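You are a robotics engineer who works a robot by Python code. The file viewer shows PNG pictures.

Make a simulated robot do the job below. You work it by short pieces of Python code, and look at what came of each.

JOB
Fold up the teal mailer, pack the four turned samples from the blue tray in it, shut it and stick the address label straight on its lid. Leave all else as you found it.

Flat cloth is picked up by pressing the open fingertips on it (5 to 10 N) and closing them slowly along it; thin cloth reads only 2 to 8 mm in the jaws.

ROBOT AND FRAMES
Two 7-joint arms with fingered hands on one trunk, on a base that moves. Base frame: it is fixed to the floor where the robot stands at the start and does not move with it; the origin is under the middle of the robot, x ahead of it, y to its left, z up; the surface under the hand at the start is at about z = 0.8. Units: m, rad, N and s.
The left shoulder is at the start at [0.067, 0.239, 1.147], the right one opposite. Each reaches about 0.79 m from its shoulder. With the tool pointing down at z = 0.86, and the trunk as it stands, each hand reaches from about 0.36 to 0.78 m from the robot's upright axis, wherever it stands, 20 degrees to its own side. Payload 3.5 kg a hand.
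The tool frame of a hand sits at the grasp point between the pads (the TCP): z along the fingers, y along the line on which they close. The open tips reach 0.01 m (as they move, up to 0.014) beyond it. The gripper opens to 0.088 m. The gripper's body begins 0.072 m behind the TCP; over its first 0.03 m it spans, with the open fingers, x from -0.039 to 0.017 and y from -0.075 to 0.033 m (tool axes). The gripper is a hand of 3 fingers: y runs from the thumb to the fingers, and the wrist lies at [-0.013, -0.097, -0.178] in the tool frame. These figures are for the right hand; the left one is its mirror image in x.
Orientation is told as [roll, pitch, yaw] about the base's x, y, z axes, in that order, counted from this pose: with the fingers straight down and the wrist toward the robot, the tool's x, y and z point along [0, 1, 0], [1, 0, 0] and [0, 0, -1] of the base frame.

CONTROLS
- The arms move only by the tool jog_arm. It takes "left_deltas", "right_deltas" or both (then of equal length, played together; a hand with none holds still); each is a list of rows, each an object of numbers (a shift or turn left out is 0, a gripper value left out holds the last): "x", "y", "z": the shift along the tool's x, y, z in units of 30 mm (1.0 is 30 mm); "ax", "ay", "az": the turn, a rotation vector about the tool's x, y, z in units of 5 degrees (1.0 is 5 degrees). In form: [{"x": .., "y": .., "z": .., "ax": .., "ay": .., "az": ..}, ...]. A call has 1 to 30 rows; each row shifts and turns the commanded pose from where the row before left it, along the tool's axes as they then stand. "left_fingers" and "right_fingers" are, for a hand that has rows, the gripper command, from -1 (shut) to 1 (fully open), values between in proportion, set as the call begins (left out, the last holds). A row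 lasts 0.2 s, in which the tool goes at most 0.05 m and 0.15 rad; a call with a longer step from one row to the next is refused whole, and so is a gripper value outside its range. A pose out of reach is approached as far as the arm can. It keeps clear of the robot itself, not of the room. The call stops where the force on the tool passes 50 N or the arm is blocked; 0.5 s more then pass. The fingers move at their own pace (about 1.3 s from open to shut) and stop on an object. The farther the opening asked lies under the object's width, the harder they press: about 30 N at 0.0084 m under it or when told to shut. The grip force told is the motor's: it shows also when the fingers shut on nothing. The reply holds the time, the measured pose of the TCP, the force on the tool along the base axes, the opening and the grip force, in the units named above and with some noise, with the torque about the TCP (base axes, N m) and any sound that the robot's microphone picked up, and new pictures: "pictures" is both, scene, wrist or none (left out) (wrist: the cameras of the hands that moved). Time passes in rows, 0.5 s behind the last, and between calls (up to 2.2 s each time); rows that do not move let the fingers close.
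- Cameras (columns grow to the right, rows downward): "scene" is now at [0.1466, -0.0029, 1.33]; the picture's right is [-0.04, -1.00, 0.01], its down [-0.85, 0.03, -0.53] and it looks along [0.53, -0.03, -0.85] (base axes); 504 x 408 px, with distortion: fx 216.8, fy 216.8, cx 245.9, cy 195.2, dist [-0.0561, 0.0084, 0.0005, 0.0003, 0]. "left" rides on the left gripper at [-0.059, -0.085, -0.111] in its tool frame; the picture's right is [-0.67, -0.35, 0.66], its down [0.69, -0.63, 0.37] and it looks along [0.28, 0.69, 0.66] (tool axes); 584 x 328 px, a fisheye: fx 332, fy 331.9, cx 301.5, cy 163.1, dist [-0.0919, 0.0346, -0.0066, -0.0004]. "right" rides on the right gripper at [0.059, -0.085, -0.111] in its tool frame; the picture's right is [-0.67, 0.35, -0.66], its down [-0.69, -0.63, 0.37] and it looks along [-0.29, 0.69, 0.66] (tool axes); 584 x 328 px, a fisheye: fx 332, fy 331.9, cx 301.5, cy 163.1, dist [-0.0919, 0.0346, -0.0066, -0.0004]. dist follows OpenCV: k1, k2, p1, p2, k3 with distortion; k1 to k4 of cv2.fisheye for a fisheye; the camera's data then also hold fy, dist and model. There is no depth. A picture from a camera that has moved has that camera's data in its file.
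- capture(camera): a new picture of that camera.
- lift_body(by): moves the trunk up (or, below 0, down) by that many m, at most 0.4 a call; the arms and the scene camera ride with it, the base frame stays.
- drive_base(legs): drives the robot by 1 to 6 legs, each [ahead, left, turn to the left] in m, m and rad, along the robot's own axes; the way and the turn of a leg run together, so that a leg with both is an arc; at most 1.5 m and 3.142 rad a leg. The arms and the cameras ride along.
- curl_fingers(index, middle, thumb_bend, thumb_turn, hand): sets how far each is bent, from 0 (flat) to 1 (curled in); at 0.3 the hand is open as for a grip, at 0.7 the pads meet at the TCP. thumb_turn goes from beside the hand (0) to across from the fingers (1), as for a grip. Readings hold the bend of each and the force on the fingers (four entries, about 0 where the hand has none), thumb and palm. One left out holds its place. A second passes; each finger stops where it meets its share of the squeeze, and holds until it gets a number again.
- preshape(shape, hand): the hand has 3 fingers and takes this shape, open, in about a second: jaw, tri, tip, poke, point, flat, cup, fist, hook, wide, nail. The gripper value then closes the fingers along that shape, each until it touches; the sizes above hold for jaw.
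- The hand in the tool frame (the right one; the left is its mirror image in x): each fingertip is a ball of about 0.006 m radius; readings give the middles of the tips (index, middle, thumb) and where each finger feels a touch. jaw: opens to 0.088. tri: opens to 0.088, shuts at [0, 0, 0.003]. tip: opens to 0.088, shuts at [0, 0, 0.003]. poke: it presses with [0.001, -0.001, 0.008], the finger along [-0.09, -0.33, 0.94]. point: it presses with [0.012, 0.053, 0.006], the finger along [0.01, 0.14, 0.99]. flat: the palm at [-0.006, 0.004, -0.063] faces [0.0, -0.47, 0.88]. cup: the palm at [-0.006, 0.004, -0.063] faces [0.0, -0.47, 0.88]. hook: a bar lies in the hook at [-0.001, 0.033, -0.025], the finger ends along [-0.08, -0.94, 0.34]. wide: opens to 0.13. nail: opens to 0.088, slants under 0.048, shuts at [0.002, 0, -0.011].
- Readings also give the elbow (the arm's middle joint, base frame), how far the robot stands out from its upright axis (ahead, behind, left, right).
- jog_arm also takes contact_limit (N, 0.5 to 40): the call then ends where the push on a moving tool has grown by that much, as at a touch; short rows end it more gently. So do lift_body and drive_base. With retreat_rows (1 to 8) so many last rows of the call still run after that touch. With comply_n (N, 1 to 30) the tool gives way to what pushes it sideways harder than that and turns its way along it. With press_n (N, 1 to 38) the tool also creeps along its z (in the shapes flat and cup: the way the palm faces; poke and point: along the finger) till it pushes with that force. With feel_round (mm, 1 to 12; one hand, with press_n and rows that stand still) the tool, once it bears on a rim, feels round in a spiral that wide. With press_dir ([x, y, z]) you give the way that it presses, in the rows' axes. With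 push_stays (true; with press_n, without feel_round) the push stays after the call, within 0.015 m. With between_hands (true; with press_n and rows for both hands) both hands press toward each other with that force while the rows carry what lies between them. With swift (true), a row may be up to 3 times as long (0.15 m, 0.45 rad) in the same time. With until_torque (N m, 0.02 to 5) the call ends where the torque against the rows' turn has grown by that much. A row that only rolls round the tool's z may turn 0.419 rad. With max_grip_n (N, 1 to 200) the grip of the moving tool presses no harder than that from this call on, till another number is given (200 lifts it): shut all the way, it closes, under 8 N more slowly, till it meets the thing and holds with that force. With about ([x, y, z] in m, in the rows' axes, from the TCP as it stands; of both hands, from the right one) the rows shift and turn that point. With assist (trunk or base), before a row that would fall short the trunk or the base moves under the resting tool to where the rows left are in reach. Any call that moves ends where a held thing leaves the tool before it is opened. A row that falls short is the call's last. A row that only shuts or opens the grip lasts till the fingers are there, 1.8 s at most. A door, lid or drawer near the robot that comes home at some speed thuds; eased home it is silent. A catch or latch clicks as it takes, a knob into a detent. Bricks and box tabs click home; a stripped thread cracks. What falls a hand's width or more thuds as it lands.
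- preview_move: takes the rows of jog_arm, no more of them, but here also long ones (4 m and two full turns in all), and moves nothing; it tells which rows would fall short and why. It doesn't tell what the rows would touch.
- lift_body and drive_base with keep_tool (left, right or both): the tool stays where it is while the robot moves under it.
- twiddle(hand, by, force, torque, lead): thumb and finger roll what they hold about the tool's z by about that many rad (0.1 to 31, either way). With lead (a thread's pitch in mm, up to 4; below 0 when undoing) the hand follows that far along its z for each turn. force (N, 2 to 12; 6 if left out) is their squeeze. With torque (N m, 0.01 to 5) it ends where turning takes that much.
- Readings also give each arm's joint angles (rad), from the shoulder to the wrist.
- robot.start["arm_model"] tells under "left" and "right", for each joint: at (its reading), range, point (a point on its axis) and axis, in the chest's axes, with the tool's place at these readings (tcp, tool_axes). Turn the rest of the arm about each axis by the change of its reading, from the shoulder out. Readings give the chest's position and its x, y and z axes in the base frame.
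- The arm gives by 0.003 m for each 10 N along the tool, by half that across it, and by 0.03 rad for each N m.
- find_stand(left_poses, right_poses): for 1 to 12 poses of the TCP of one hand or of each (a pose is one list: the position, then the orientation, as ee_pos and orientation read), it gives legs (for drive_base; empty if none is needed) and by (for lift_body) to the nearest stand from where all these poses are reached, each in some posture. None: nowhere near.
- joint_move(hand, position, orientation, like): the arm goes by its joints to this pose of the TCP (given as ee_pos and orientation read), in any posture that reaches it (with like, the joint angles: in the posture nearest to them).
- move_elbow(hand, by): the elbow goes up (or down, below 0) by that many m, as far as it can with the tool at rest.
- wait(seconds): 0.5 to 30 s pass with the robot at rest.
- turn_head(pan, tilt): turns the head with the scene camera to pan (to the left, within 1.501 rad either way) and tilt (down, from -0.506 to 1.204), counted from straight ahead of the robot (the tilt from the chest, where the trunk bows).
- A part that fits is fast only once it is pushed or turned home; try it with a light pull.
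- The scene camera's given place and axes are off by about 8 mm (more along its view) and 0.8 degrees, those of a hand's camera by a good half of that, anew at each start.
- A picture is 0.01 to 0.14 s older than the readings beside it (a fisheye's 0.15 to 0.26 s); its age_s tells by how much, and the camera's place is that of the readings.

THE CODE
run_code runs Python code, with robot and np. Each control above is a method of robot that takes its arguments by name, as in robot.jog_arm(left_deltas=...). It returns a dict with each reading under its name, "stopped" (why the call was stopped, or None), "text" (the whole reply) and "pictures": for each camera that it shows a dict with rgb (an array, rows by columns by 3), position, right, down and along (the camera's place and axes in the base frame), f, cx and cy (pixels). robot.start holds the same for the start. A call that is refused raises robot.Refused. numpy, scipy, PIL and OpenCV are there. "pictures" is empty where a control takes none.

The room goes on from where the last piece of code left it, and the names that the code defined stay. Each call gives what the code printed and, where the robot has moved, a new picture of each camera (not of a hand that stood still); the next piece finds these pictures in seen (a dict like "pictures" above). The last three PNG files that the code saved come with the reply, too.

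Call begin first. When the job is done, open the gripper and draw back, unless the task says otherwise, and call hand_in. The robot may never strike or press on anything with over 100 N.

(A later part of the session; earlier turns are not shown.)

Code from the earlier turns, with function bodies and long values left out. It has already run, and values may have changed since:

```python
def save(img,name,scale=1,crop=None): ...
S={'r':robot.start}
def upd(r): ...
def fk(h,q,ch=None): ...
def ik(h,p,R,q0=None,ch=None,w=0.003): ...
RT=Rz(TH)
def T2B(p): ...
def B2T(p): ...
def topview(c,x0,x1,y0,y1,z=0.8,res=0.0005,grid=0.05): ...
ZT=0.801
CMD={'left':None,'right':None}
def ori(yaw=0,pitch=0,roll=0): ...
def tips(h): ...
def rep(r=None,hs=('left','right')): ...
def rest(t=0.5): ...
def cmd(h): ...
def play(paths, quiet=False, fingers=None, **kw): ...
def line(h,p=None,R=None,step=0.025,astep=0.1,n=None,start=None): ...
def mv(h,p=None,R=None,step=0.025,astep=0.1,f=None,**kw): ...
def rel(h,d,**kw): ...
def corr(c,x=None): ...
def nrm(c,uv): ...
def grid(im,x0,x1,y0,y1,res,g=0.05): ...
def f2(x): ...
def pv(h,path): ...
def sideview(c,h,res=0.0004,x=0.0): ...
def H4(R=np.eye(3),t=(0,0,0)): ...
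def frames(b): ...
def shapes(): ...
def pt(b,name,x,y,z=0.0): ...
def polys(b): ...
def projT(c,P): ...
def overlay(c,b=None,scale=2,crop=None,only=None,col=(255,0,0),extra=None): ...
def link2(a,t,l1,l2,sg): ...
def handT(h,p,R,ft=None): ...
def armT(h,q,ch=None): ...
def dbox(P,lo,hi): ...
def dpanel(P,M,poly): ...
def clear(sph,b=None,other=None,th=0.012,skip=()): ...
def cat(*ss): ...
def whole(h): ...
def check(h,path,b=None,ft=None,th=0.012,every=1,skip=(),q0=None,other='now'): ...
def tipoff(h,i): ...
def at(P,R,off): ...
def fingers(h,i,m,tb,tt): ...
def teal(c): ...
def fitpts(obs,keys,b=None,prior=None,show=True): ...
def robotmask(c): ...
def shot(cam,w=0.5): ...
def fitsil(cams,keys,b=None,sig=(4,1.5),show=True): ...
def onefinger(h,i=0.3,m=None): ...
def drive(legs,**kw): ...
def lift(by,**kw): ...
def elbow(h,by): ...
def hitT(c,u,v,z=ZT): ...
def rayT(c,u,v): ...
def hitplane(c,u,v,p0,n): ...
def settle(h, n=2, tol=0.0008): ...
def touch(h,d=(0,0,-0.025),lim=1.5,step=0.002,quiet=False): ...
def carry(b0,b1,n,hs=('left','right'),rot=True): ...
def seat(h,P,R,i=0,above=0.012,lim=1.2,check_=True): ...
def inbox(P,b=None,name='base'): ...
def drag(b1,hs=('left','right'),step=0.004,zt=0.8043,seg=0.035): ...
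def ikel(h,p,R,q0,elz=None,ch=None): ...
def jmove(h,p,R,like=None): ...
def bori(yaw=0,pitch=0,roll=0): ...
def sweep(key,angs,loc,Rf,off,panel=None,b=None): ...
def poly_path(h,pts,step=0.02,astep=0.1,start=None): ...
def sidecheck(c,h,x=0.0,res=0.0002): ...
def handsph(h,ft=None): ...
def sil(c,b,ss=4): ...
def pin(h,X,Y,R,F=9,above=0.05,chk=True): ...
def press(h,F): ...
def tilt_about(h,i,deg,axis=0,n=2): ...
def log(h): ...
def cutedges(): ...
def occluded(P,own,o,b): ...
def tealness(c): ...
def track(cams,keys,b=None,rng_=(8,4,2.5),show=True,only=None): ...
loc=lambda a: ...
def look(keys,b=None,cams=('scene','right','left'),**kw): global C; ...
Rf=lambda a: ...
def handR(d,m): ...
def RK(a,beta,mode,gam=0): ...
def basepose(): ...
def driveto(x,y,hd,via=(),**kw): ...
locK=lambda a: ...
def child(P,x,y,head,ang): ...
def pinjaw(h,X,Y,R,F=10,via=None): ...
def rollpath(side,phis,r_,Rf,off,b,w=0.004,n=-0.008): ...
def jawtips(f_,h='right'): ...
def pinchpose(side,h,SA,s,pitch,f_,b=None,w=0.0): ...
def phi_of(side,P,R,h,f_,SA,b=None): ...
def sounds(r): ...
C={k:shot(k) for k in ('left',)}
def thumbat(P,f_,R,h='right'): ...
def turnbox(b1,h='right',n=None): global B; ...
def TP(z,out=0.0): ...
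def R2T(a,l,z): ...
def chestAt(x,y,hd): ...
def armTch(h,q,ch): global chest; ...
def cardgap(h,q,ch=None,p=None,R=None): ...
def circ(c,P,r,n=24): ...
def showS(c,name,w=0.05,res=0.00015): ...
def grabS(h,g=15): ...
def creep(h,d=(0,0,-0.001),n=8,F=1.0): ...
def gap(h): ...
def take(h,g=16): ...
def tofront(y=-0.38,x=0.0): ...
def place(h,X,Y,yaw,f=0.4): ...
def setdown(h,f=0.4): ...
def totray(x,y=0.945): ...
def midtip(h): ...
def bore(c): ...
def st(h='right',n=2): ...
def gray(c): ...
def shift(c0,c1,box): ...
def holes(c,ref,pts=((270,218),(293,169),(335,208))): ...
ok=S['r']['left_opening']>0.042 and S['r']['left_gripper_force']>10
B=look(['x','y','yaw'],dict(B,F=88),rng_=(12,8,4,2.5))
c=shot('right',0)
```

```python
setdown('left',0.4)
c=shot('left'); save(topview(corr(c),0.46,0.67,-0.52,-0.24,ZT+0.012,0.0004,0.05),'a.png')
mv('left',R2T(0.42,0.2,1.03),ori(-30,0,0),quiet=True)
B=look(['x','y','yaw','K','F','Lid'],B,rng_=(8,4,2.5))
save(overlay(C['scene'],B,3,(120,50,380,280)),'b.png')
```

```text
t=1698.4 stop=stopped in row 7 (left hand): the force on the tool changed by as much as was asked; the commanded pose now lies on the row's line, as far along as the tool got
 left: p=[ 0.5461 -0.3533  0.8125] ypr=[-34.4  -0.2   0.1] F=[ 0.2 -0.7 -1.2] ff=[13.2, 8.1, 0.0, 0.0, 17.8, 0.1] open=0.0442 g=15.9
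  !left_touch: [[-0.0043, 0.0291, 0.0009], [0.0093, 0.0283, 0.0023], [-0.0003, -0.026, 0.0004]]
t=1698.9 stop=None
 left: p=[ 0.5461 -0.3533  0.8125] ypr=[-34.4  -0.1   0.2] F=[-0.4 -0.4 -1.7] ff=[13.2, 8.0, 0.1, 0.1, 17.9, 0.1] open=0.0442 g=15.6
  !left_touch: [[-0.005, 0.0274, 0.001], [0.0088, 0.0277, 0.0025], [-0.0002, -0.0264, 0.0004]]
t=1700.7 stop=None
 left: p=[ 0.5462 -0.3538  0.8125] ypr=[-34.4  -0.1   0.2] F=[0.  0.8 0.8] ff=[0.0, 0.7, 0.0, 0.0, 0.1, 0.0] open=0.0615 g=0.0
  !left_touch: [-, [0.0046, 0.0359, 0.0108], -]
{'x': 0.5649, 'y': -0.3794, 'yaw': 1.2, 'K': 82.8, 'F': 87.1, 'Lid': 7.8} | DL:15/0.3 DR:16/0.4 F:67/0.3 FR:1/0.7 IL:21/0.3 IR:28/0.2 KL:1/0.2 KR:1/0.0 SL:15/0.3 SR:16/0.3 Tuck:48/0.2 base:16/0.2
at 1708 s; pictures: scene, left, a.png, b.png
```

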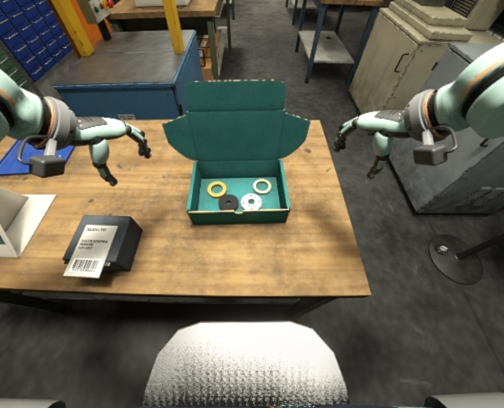

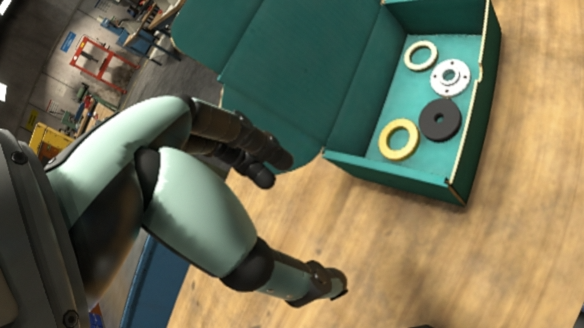

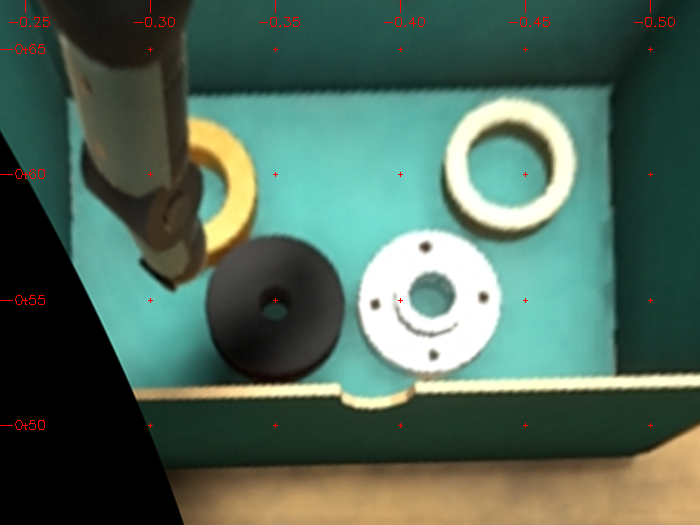

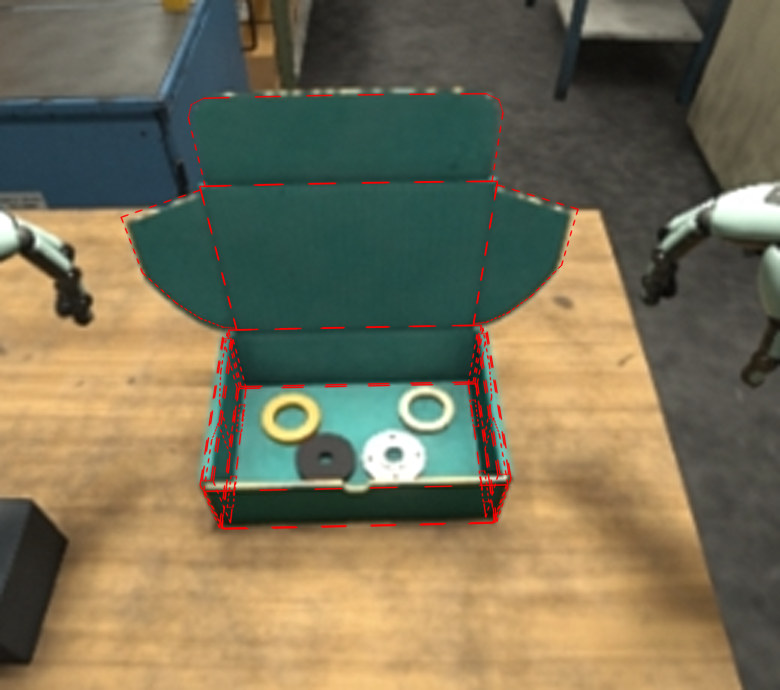

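```python
B=dict(B,K=86,Lid=4.5)
for h in ('left','right'):
    upd(robot.preshape(shape='flat',hand=h)); CMD[h]=None
r=rest(0.8); print(r['left_fingertips'],r['right_fingertips']); print(basepose())
```

```text
[[-0.01, 0.0809, -0.0214], [0.0092, 0.0885, -0.0153], [-0.0335, 0.0476, -0.0394]] [[0.0095, 0.081, -0.0203], [-0.009, 0.0885, -0.0154], [0.0342, 0.0469, -0.0393]]
(np.float64(0.06663266592140218), np.float64(-0.39645404252221567), 0.007999999999999952)
at 1711 s; pictures: scene, right, left
```

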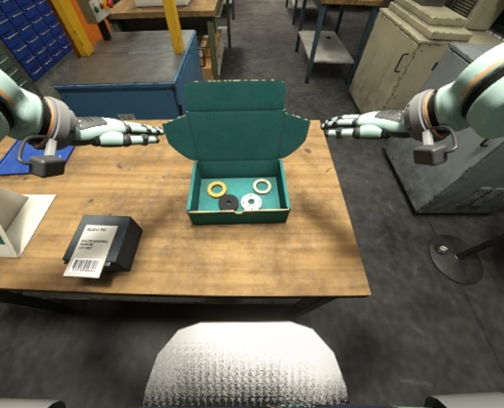

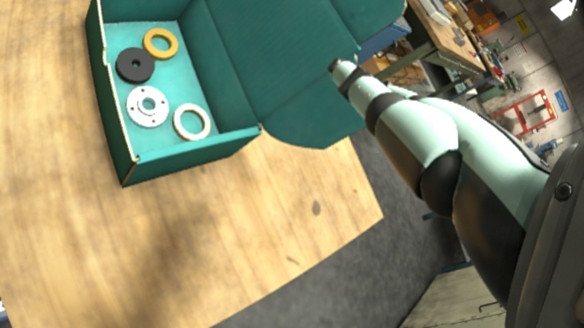

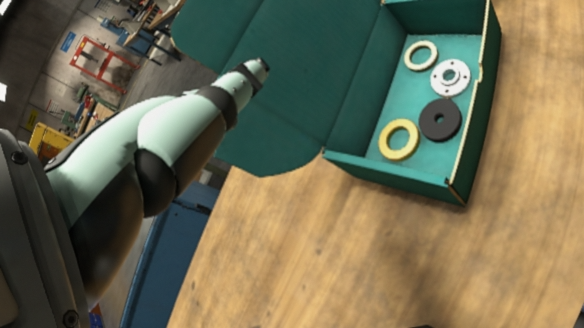

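```python
def onpanel(h,b,panel,loc,R,i=1,gap=0.0,side=-1):
    # hand pose with fingertip i at loc of the panel, shifted along the normal till the nearest part of the hand has that gap
    M=frames(b)[panel]; n=M[:3,2]*side; poly=shapes()[panel]; o=np.array(S['r'][h+'_fingertips'][i])
    p=pt(b,panel,loc[0],loc[1],side*0.035)-R@o
    for k in range(12):
        P,r,t=handT(h,p,R); d=dpanel(P,M,poly)-r-0.0004; e=d.min()-gap
        if abs(e)<1e-4: break
        p=p-n*e
    return p,R,t[d.argmin()]
RL=bori(-40,-38,0); pL,_,tg_=onpanel('left',B,'Lid',(0.122,0.035),RL,1,0.0,+1); print(pL,tg_)
preL=pL+np.array([-0.04,0.03,0])
plL=poly_path('left',[(preL+[-0.02,0.02,0.0],RL),(preL,RL)])
qL=check('left',plL+[(pL,RL)],B,every=2,th=0.02); print(pv('left',plL+[(pL,RL)]), fk('left',qL)[2][3]@RT)
othL=cat(handT('left',pL,RL),armT('left',qL))
RR=bori(88,0,0); path=[];bs=[]
for a in np.arange(0,101,5):
    bb=dict(B,Tuck=float(a)); p,_,tg_=onpanel('right',bb,'Tuck',(0.054,-0.005),RR,1); path.append((p,RR)); bs.append(bb)
    if a%25==0: print(a,tg_,inbox(p+RR@np.array(S['r']['right_fingertips'][0]),bb,'Tuck').round(3),clear(othL,bb,None,0.02))
p0=path[0][0]
plR=poly_path('right',[(np.array([0.52,-0.60,1.14]),bori(70,0,0)),(p0+[0.02,-0.03,0.05],RR),(p0+[0.018,0,0],RR)])
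q=check('right',plR,B,every=2,th=0.02,other=othL); print(pv('right',plR))
q=check('right',path,bs,every=2,th=0.02,q0=q,other=othL)
```

```text
[ 0.5868 -0.3122  0.931 ] middle2
left ikerr 0.0001 q [ 0.71  0.95 -0.71  2.14  0.51 -0.69  0.96] {'Lid': (0, 'middle2', 9)}
every row is in reach [0.2956 0.0537 0.9752]
0 index2 [ 0.059 -0.012 -0.008] {'Lid': (0, 'middle2')}
25 index2 [ 0.066 -0.012 -0.007] {'Lid': (0, 'middle2')}
50 index2 [ 0.072 -0.012 -0.005] {'Lid': (0, 'middle2')}
75 middle2 [ 0.073 -0.012 -0.007] {'Lid': (0, 'middle2')}
100 middle2 [ 0.072 -0.012 -0.016] {'Lid': (0, 'middle2'), 'Tuck': (5, 'index1')}
right ikerr 0.0 q [ 1.65  0.6  -0.77  0.87  2.38 -1.89 -0.31] {'Tuck': (5, 'thumb2', 20)}
every row is in reach
right ikerr 0.0 q [ 1.36  0.84 -0.75  1.59  2.26 -1.66 -0.07] {'Tuck': (0, 'index2', 0)}
at 1711 s; pictures: scene
```

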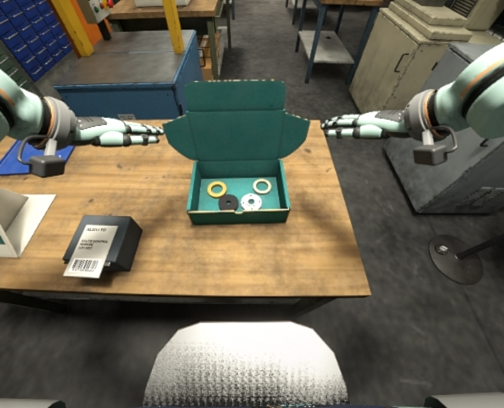

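```python
play({'left':plL+plL[-1:]},quiet=True); mv('left',pL-np.array([0.002,0,0]),RL,step=0.006,quiet=True); rest(); rep(hs=('left',))
play({'right':plR+plR[-1:]},quiet=True); rest(); rep(hs=('right',))
b=look(['x','y','yaw','Lid'],B,rng_=(6,4,2.5))
save(overlay(C['right'],b,1.5),'a.png'); save(overlay(C['left'],b,1.5),'b.png')
print(inbox(tips('left'),b,'Lid').round(4),inbox(tips('right'),b,'Tuck').round(4))
```

```text
t=1715.9 stop=None
 left: p=[ 0.5874 -0.3111  0.9317] ypr=[-38.4 -37.9   0.1] F=[-0.2  0.6 -0.3] ff=[0.0, 0.0, 0.1, 0.0, 0.0, 0.0] open=0.0001 g=0.1
t=1721.7 stop=None
 right: p=[ 0.6807 -0.4694  1.0665] ypr=[89.1 -0.3  0.1] F=[-1.  -0.2  0.6] ff=[0.0, 0.0, 0.0, 0.0, 0.0, 0.0] open=0.0805 g=0.0
{'x': 0.566, 'y': -0.3797, 'yaw': 0.8, 'Lid': 3.1} | DL:10/0.4 DR:39/0.5 F:30/0.2 IL:27/0.1 IR:30/0.2 KL:1/0.3 KR:1/0.5 SL:4/0.1 SR:17/0.3 Tuck:62/0.4 base:17/0.1
[[0.1218 0.027  0.0307]
 [0.1164 0.0357 0.0114]
 [0.1148 0.0323 0.0744]] [[ 0.0601 -0.01   -0.0192]
 [ 0.0555 -0.003  -0.038 ]
 [ 0.0783 -0.0441  0.0062]]
at 1722 s; pictures: scene, right, left, a.png, b.png
```

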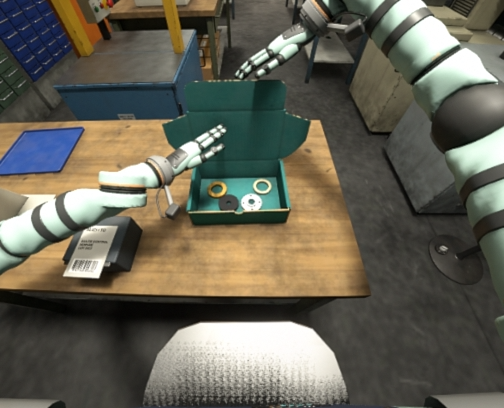

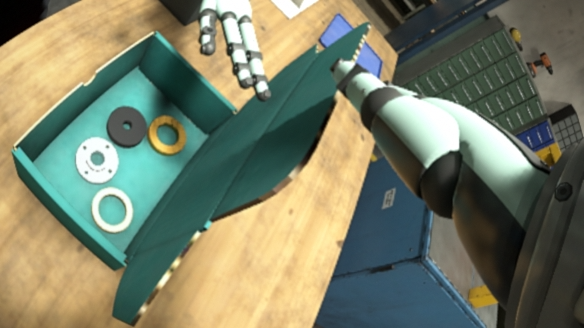

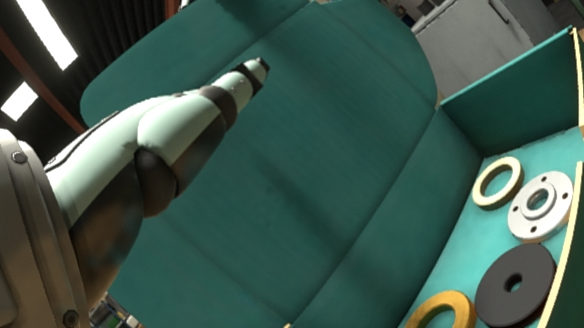

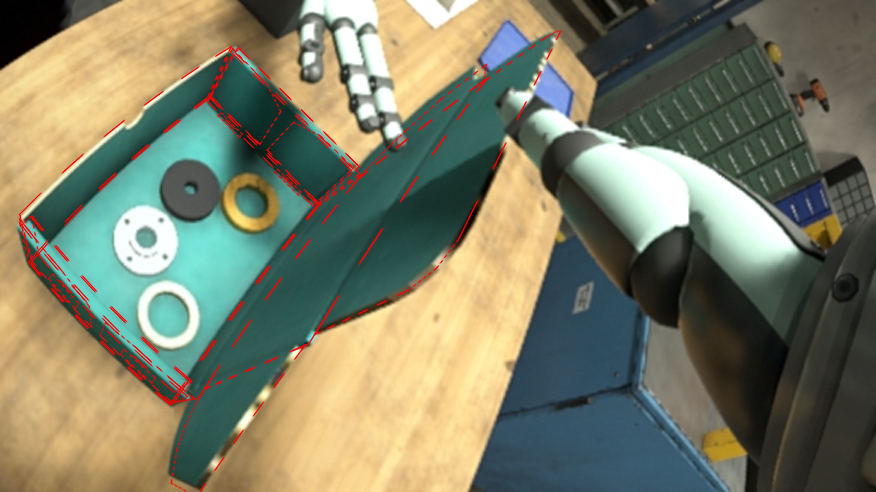

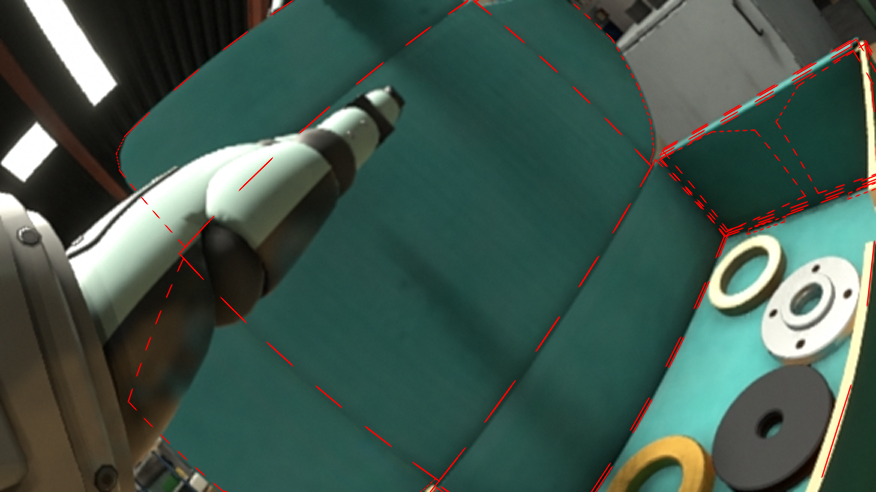

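```python
B=dict(b,Lid=5.0)
def tuckpath(angs):
    path=[]
    for a in angs:
        bb=dict(B,Tuck=float(a)); s=np.interp(a,[0,50,75,100],[0.053,0.044,0.046,0.050]); p,_,tg_=onpanel('right',bb,'Tuck',(s,-0.005),RR,1); path.append((p,RR))
    return path
def both():
    r=S['r']; print('R F',B2T(r['right_contact_force']).round(1),r['right_finger forces'][:5],'| L F',B2T(r['left_contact_force']).round(1),r['left_finger forces'][:5],sounds(r))
pa=tuckpath(np.arange(0,31,3)); play({'right':line('right',*pa[0],step=0.005)+pa+pa[-1:]},quiet=True); both()
pa=tuckpath(np.arange(33,67,3)); play({'right':pa+pa[-1:]},quiet=True); both()
b=look(['x','y','yaw','Lid','Tuck'],dict(B,Tuck=66),rng_=(10,6,4,2.5)); save(overlay(C['right'],b,1.5),'a.png'); save(overlay(C['left'],b,1.5),'b.png')
```

```text
R F [ 3.  -0.   1.1] [3.0, 0.1, 0.0, 0.0, 0.1] | L F [-3.5 -0.6 -0.7] [0.0, 3.6, 0.0, 0.0, 0.1] []
R F [2.7 0.1 1.9] [3.5, 0.0, 0.0, 0.1, 0.0] | L F [-4.4 -0.3 -0.8] [0.0, 4.3, 0.0, 0.0, 0.0] []
{'x': 0.5883, 'y': -0.3763, 'yaw': -8.5, 'Lid': 21.6, 'Tuck': 44.0} | DL:3/0.4 DR:14/0.1 F:28/0.5 IL:12/0.4 IR:6/0.4 SR:15/0.2 Tuck:26/0.3 base:6/0.1
at 1730 s; pictures: scene, right, a.png, b.png
```

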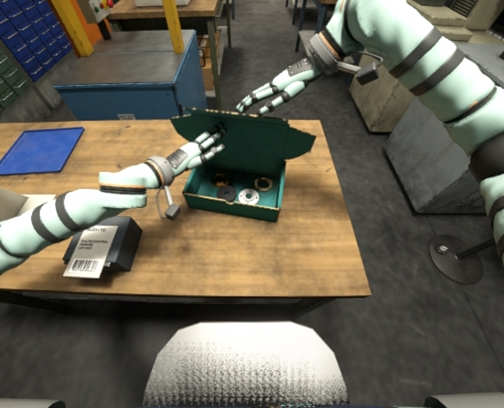

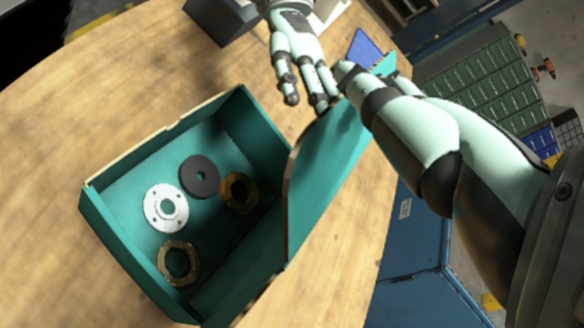

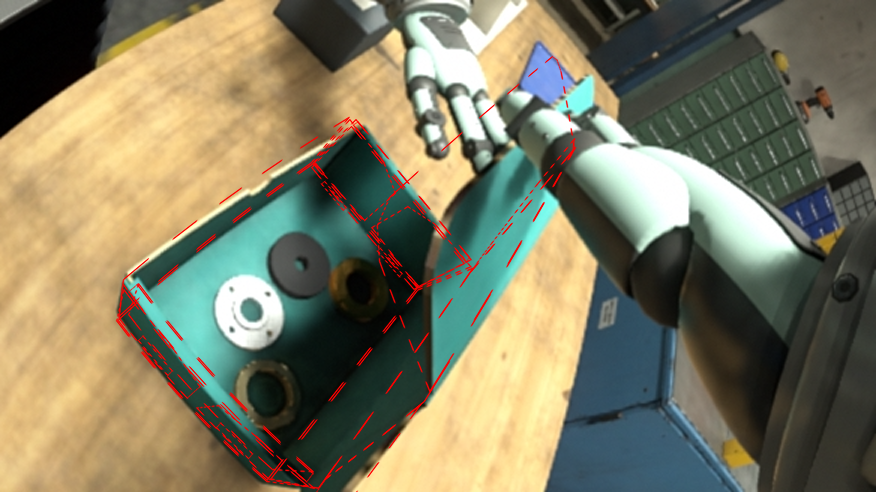

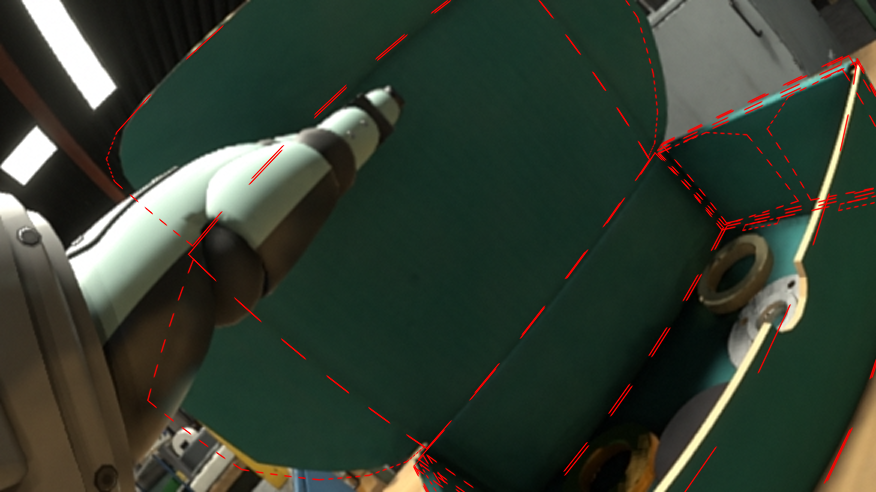

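```python
for k in range(2):
    b=track(list(C.values()),['x','y','yaw','Lid','Tuck'],b,rng_=(14,10,6,4,2.5))
save(overlay(C['right'],b,1.5),'a.png'); save(overlay(C['left'],b,1.5),'b.png'); save(overlay(C['scene'],b,3,(130,50,380,260)),'c.png')
print(inbox(tips('left'),b,'Lid').round(4),inbox(tips('right'),b,'Tuck').round(4))
```

```text
{'x': 0.5915, 'y': -0.3756, 'yaw': -11.8, 'Lid': 20.5, 'Tuck': 36.5} | DL:20/0.8 DR:20/0.5 F:43/0.2 IL:18/0.2 IR:12/0.3 SL:1/0.1 SR:17/0.2 Tuck:14/0.2 base:6/0.2
{'x': 0.5916, 'y': -0.3756, 'yaw': -11.9, 'Lid': 20.4, 'Tuck': 32.1} | DL:20/0.6 DR:19/0.5 F:43/0.1 IL:19/0.2 IR:12/0.3 SL:1/0.2 SR:17/0.2 Tuck:32/0.3 base:6/0.1
[[0.134  0.029  0.0256]
 [0.1285 0.042  0.0089]
 [0.1401 0.0247 0.0695]] [[ 0.0583 -0.0161 -0.007 ]
 [ 0.0395 -0.006  -0.0115]
 [ 0.0804 -0.0556 -0.0063]]
at 1730 s; pictures: a.png, b.png, c.png
```

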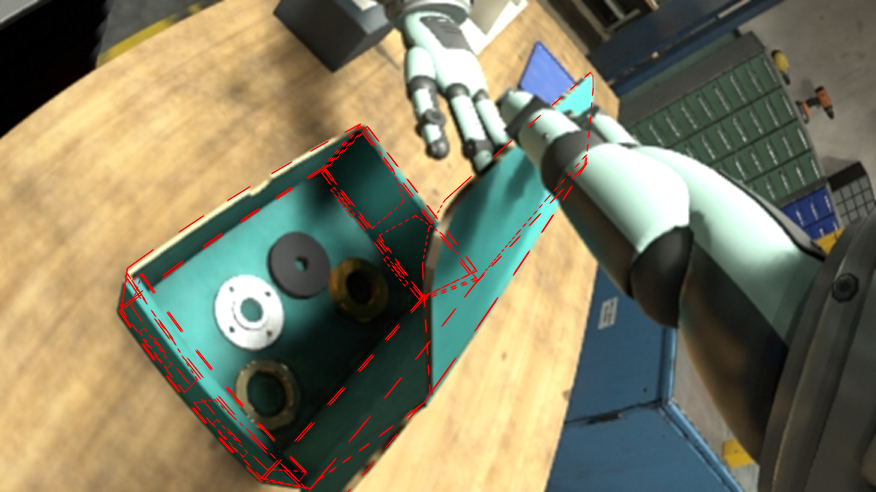

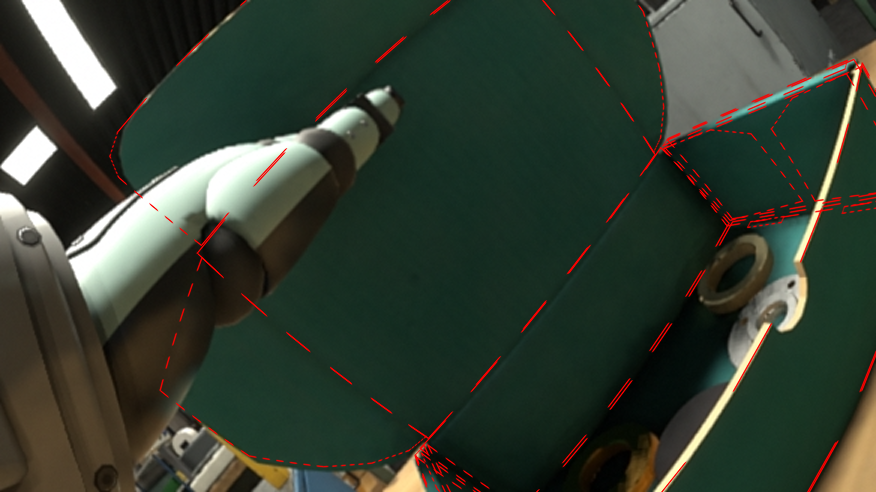

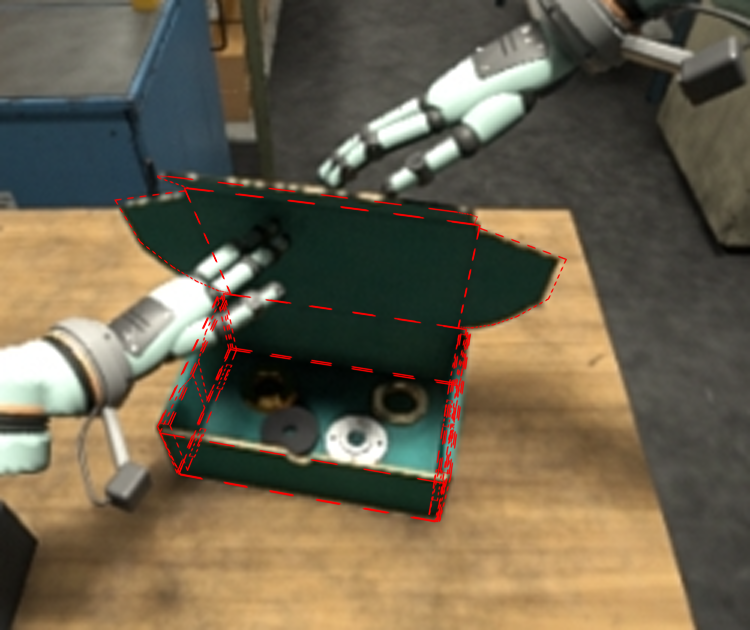

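```python
B=b
n_=frames(B)['Tuck'][:3,2]
rel('right',-n_*0.02+np.array([0.01,0,0.01]),step=0.005,quiet=True); rel('right',(0.02,0,0.025),step=0.008,quiet=True); both()
B=look(['x','y','yaw','Lid','Tuck'],dict(B,Lid=12,Tuck=14),rng_=(14,10,6,4,2.5))
save(overlay(C['right'],B,1.5),'a.png'); save(overlay(C['left'],B,1.5),'b.png')
print(inbox(tips('left'),B,'Lid').round(4),inbox(tips('right'),B,'Tuck').round(4))
```

```text
R F [-1.5  0.1  0.9] [0.1, 0.0, 0.0, 0.0, 0.1] | L F [ 0.3 -0.2  0.7] [0.1, 0.1, 0.0, 0.1, 0.0] []
{'x': 0.5921, 'y': -0.3744, 'yaw': -11.9, 'Lid': 8.0, 'Tuck': 14.7} | DL:16/0.3 DR:34/0.5 F:42/0.3 IL:28/0.2 IR:7/0.1 KR:1/0.0 SR:17/0.5 Tuck:46/0.3 base:11/0.1
[[0.1254 0.0285 0.053 ]
 [0.1252 0.042  0.0352]
 [0.1222 0.0242 0.0972]] [[ 0.0891 -0.0113  0.0011]
 [ 0.0781 -0.0003 -0.0134]
 [ 0.1111 -0.05    0.0111]]
at 1733 s; pictures: scene, right, a.png, b.png
```

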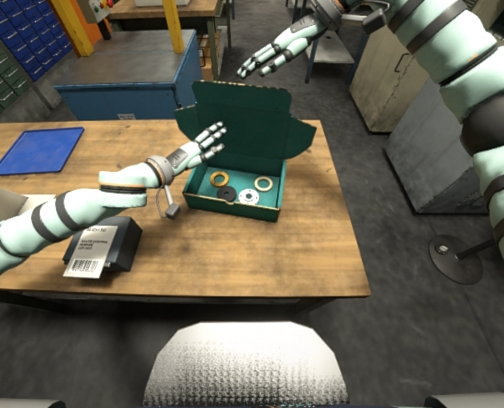

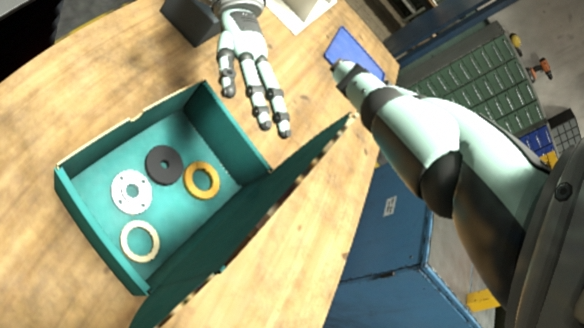

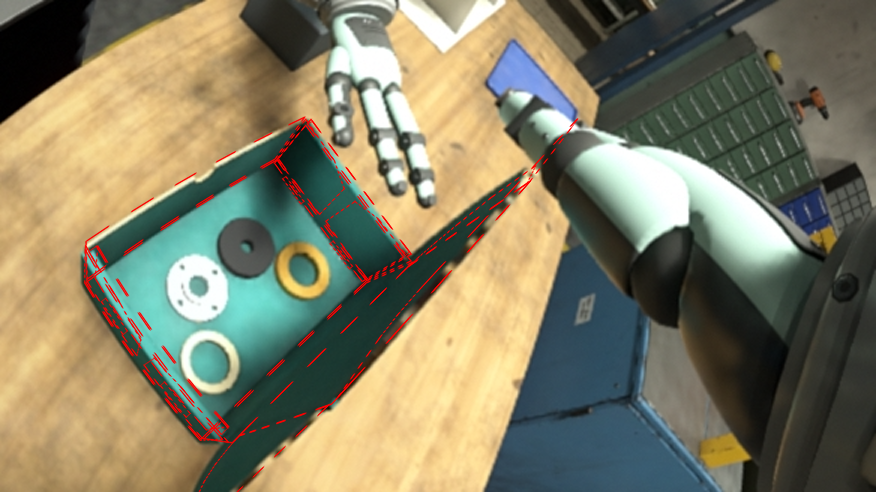

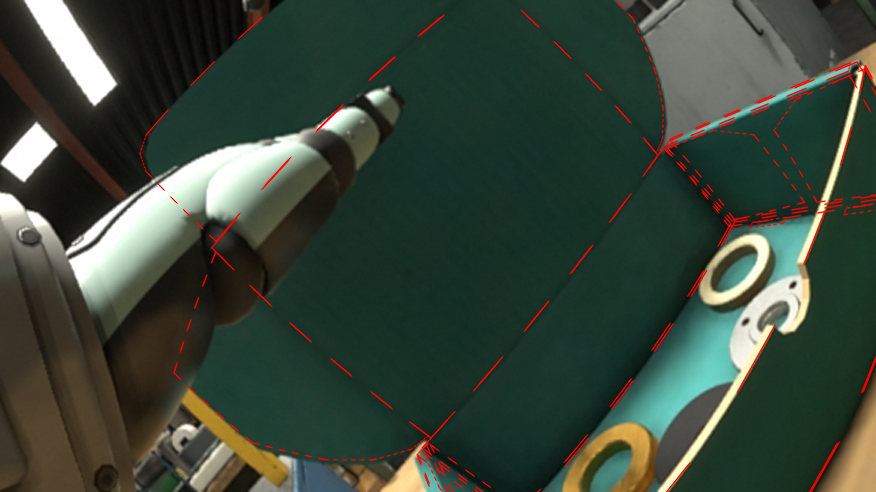

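```python
B=dict(B,Lid=6.0)
RL=bori(-36,-46,0); pL,_,tg_=onpanel('left',B,'Lid',(0.134,0.022),RL,1,0.0,+1)
othL=cat(handT('left',pL,RL),armT('left',ik('left',T2B(pL),RT@RL)[0]))
for a in (80,90,100): print(a,clear(othL,dict(B,Tuck=a),None,0.02))
RR=bori(88,0,0)
def tuckpath(angs,Y=0.028):
    path=[]
    for a in angs:
        bb=dict(B,Tuck=float(a)); s=np.interp(a,[0,50,75,100],[0.053,0.044,0.046,0.050]); p,_,tg_=onpanel('right',bb,'Tuck',(s,Y),RR,1); path.append((p,RR))
    return path
pa=tuckpath(np.arange(14,60,3)); p0=pa[0][0]; nb=frames(B)['base'][:3,0]
plR=poly_path('right',[(p0+0.02*nb+[0,0,0.035],RR),(p0+0.016*nb,RR)])
check('right',plR,dict(B,Lid=8),every=1,th=0.02,other=othL); print(pv('right',plR+pa[::4]))
plL=poly_path('left',[(pL-0.012*nb,RL)]); check('left',plL+[(pL,RL)],B,th=0.02)
play({'left':plL+plL[-1:]},quiet=True); mv('left',pL,RL,step=0.004,quiet=True)
play({'right':plR+plR[-1:]},quiet=True); both(); print(inbox(tips('left'),B,'Lid').round(4))
play({'right':line('right',*pa[0],step=0.005)+pa+pa[-1:]},quiet=True); both()
b=look(['x','y','yaw','Lid','Tuck'],dict(B,Tuck=52,Lid=8),rng_=(14,10,6,4,2.5)); save(overlay(C['right'],b,1.5),'a.png'); save(overlay(C['left'],b,1.5),'b.png')
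print(inbox(tips('left'),b,'Lid').round(4),inbox(tips('right'),b,'Tuck').round(4))
```

```text
80 {'Lid': (0, 'middle2'), 'Tuck': (13, 'middle2')}
90 {'Lid': (0, 'middle2'), 'Tuck': (8, 'index1')}
100 {'Lid': (0, 'middle2'), 'Tuck': (-2, 'index1')}
right ikerr 0.0 q [ 1.61  0.69 -0.83  1.14  2.22 -1.67 -0.04] {'Tuck': (11, 'thumb2', 4)}
every row is in reach
left ikerr 0.0 q [ 0.85  0.94 -0.86  1.91  0.36 -0.25  0.89] {'Lid': (0, 'middle2', 3), 'Tuck': (13, 'middle2', 3)}
R F [ 0.5 -0.1 -0.7] [0.1, 0.0, 0.0, 0.0, 0.0] | L F [-0.3 -0.1 -0.3] [0.0, 0.0, 0.0, 0.1, 0.1] []
[[0.1326 0.0129 0.0265]
 [0.1335 0.0229 0.0085]
 [0.1226 0.0148 0.0699]]
R F [3.1 0.  2. ] [4.0, 0.0, 0.1, 0.1, 0.0] | L F [-6.1  0.1 -2.4] [0.0, 6.0, 0.0, 0.0, 0.0] []
{'x': 0.6036, 'y': -0.3781, 'yaw': -11.9, 'Lid': 11.4, 'Tuck': 49.7} | DL:8/0.3 DR:16/0.5 F:51/0.5 FR:1/0.0 IL:24/0.2 IR:7/0.1 KL:1/0.5 SL:6/0.3 Tuck:18/0.3 base:7/0.2
[[0.1373 0.013  0.0278]
 [0.1374 0.0229 0.0094]
 [0.1309 0.0151 0.0719]] [[ 0.0648  0.0229 -0.0067]
 [ 0.0452  0.0296 -0.0125]
 [ 0.0952 -0.0108 -0.0082]]
at 1743 s; pictures: scene, right, left, a.png, b.png
```

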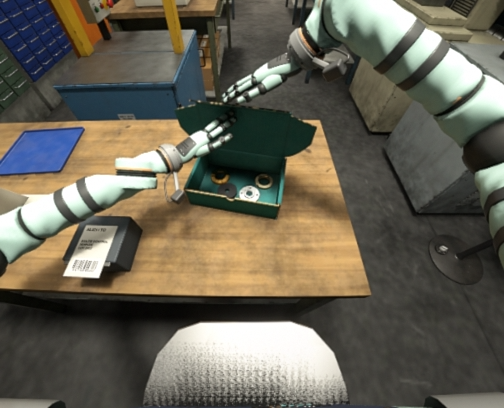

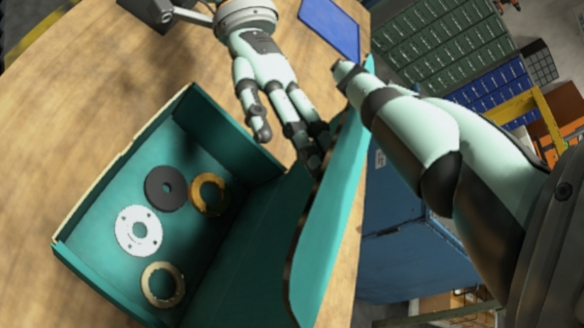

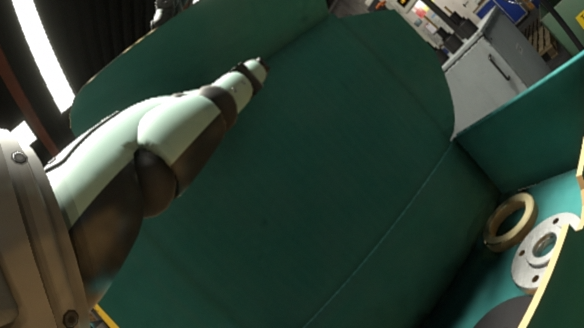

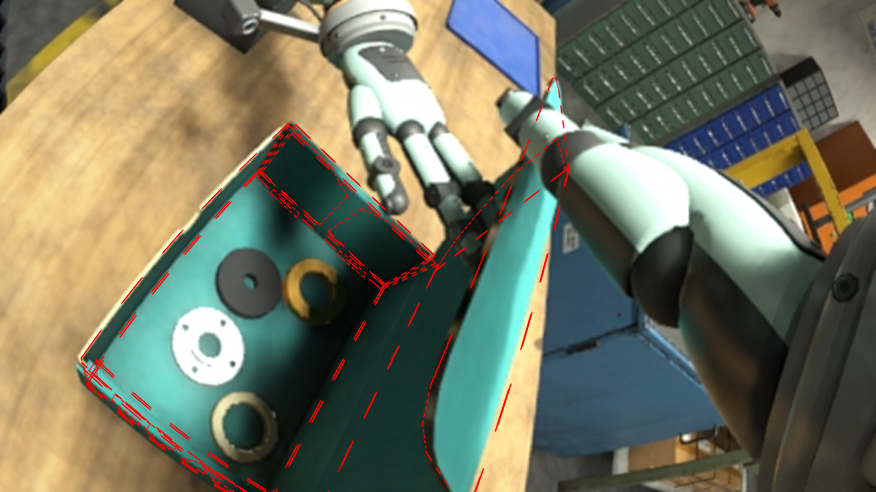

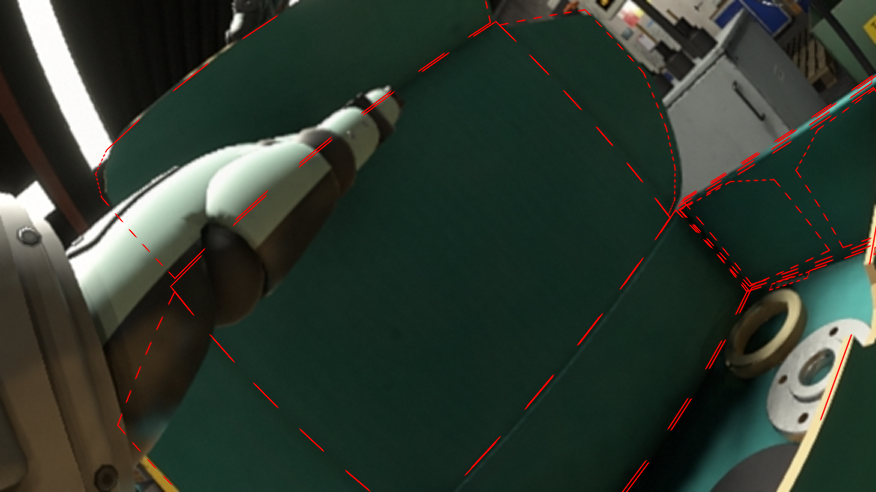

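```python
B=b
def tuckpath(angs,Y=0.028):
    path=[]
    for a in angs:
        bb=dict(B,Tuck=float(a)); s=np.interp(a,[50,75,100],[0.045,0.046,0.051]); p,_,tg_=onpanel('right',bb,'Tuck',(s,Y),RR,1); path.append((p,RR))
    return path
pa=tuckpath(np.arange(53,78,3)); 
play({'right':pa+pa[-1:],'left':line('left',cmd('left')[0]+[0,0,-0.004],n=len(pa))},quiet=True); both()
B=look(['x','y','yaw','Lid','Tuck'],dict(B,Tuck=75),rng_=(10,6,4,2.5)); save(overlay(C['right'],B,1.5),'a.png'); save(overlay(C['left'],B,1.5),'b.png')
print(inbox(tips('left'),B,'Lid').round(4),inbox(tips('right'),B,'Tuck').round(4))
```

```text
R F [ 0.9 -0.7  3.7] [2.4, 6.3, 0.0, 0.0, 0.0] | L F [-3.3  0.7  1.8] [0.0, 2.7, 0.0, 0.0, 0.0] []
{'x': 0.603, 'y': -0.3771, 'yaw': -11.2, 'Lid': 11.8, 'Tuck': 66.8} | DL:7/0.5 DR:23/0.5 F:39/0.6 FR:1/0.3 IL:24/0.3 IR:6/0.1 SL:8/0.2 SR:3/1.0 Tuck:43/0.3 base:7/0.2
[[0.1334 0.0119 0.0255]
 [0.1325 0.0206 0.0078]
 [0.1274 0.0144 0.0696]] [[ 0.0665  0.0197 -0.0014]
 [ 0.048   0.0293 -0.005 ]
 [ 0.0962 -0.0123 -0.0133]]
at 1746 s; pictures: scene, right, a.png, b.png
```

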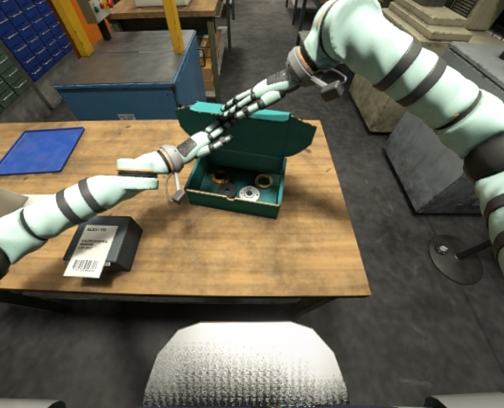

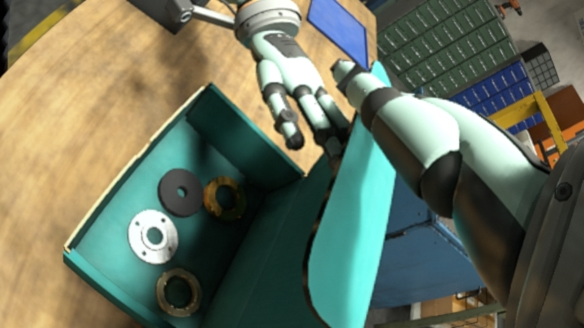

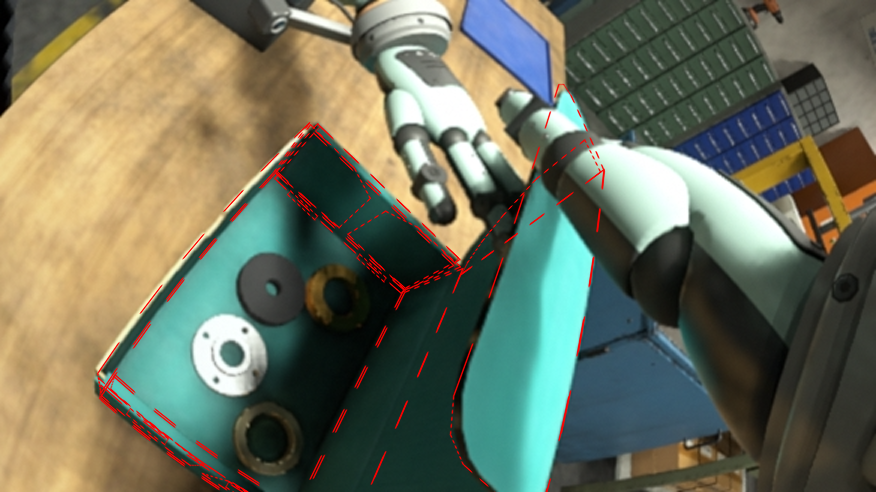

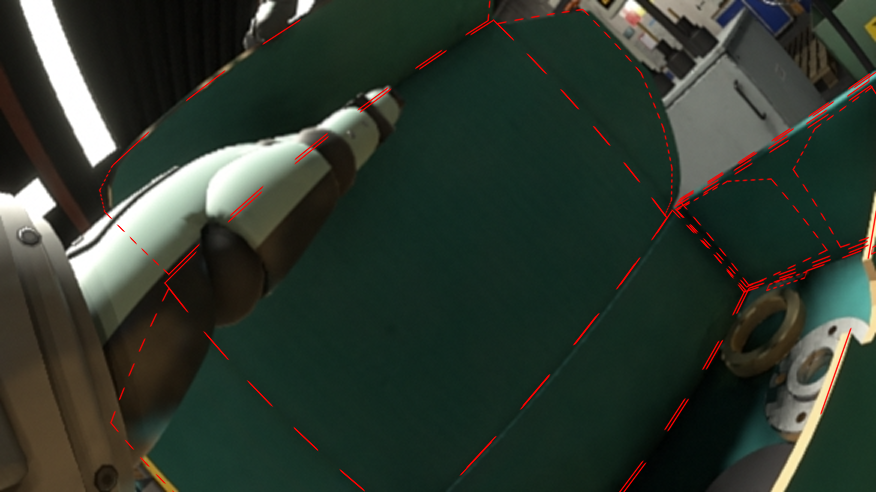

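```python
pa=tuckpath(np.arange(80,102,3)); 
play({'right':pa+pa[-1:]},quiet=True); both()
B=look(['x','y','yaw','Lid','Tuck'],dict(B,Tuck=92),rng_=(10,6,4,2.5)); save(overlay(C['right'],B,1.5),'a.png'); save(overlay(C['left'],B,1.5),'b.png')
print(inbox(tips('left'),B,'Lid').round(4),inbox(tips('right'),B,'Tuck').round(4))
```

```text
R F [ 0.9 -0.2  2.3] [0.0, 2.5, 0.0, 0.1, 0.1] | L F [-2.9 -1.1 -0.1] [0.0, 1.7, 0.0, 0.1, 0.1] []
{'x': 0.6021, 'y': -0.377, 'yaw': -11.9, 'Lid': 9.8, 'Tuck': 96.5} | DL:10/0.3 DR:21/0.8 F:25/0.1 FR:1/0.3 IL:22/0.2 IR:7/0.2 SL:9/0.5 SR:8/0.3 Tuck:42/0.2 base:7/0.1
[[0.1306 0.012  0.0274]
 [0.1304 0.0229 0.0089]
 [0.1234 0.014  0.0714]] [[ 0.0745  0.0164 -0.0074]
 [ 0.0572  0.0282 -0.0047]
 [ 0.0951 -0.0142 -0.0341]]
at 1748 s; pictures: scene, right, a.png, b.png
```

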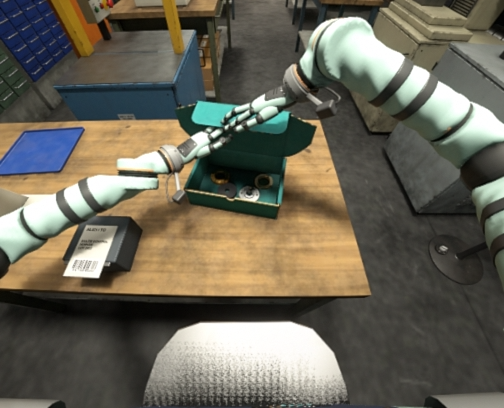

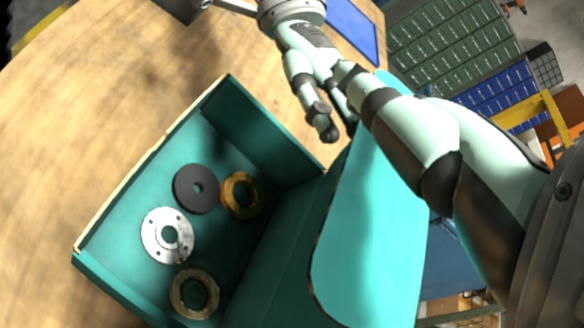

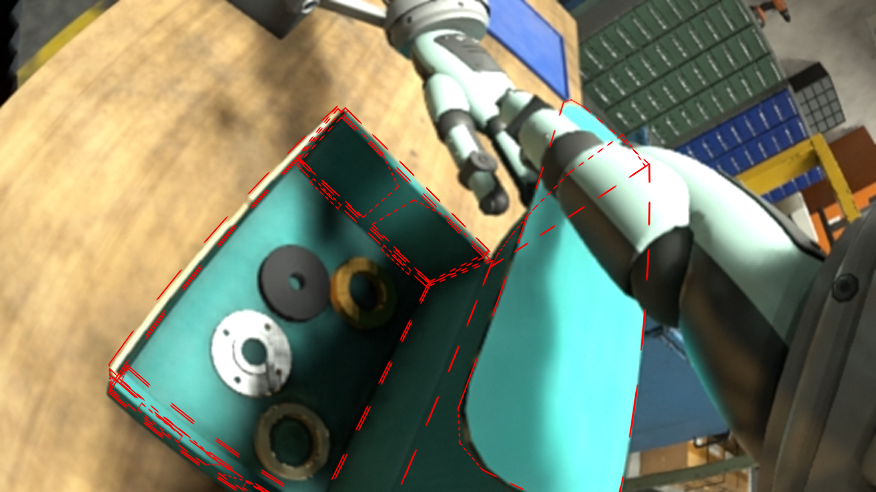

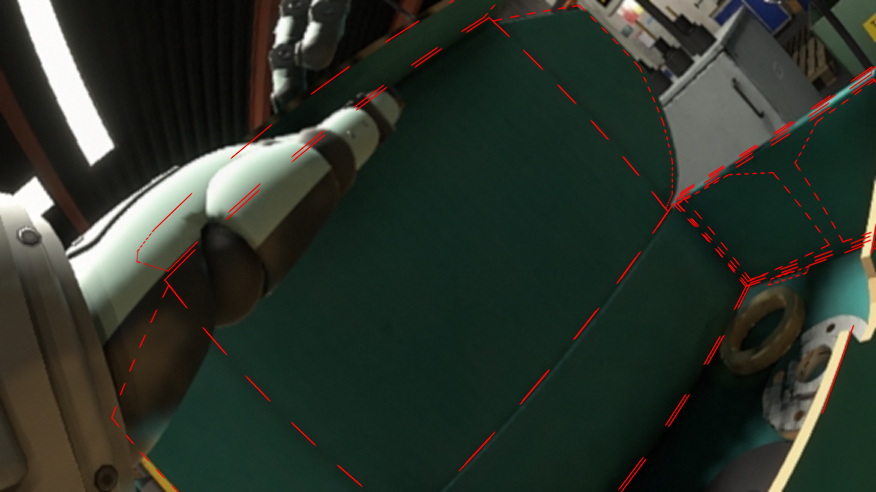

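```python
pa=tuckpath(np.arange(96,45,-6)); play({'right':pa},quiet=True)
rel('right',(0.0,-0.03,0.04),step=0.01,quiet=True)
nb=frames(B)['base'][:3,0]
rel('left',-0.03*nb+np.array([0,0.02,-0.015]),step=0.008,quiet=True); rel('left',-0.07*nb+np.array([0,0.05,0.0]),step=0.015,quiet=True)
B=look(['x','y','yaw','Lid','Tuck'],dict(B,Tuck=68,Lid=8),rng_=(14,10,6,4,2.5)); save(overlay(C['right'],B,1.5),'a.png'); save(overlay(C['left'],B,1.5),'b.png')
```

```text
{'x': 0.6017, 'y': -0.3766, 'yaw': -12.4, 'Lid': 6.3, 'Tuck': 68.4} | DL:27/0.3 DR:21/0.3 F:50/0.1 IL:27/0.2 IR:5/0.2 KR:1/0.2 SL:7/0.2 SR:19/0.2 Tuck:89/0.3 base:5/0.1
at 1756 s; pictures: scene, right, left, a.png, b.png
```

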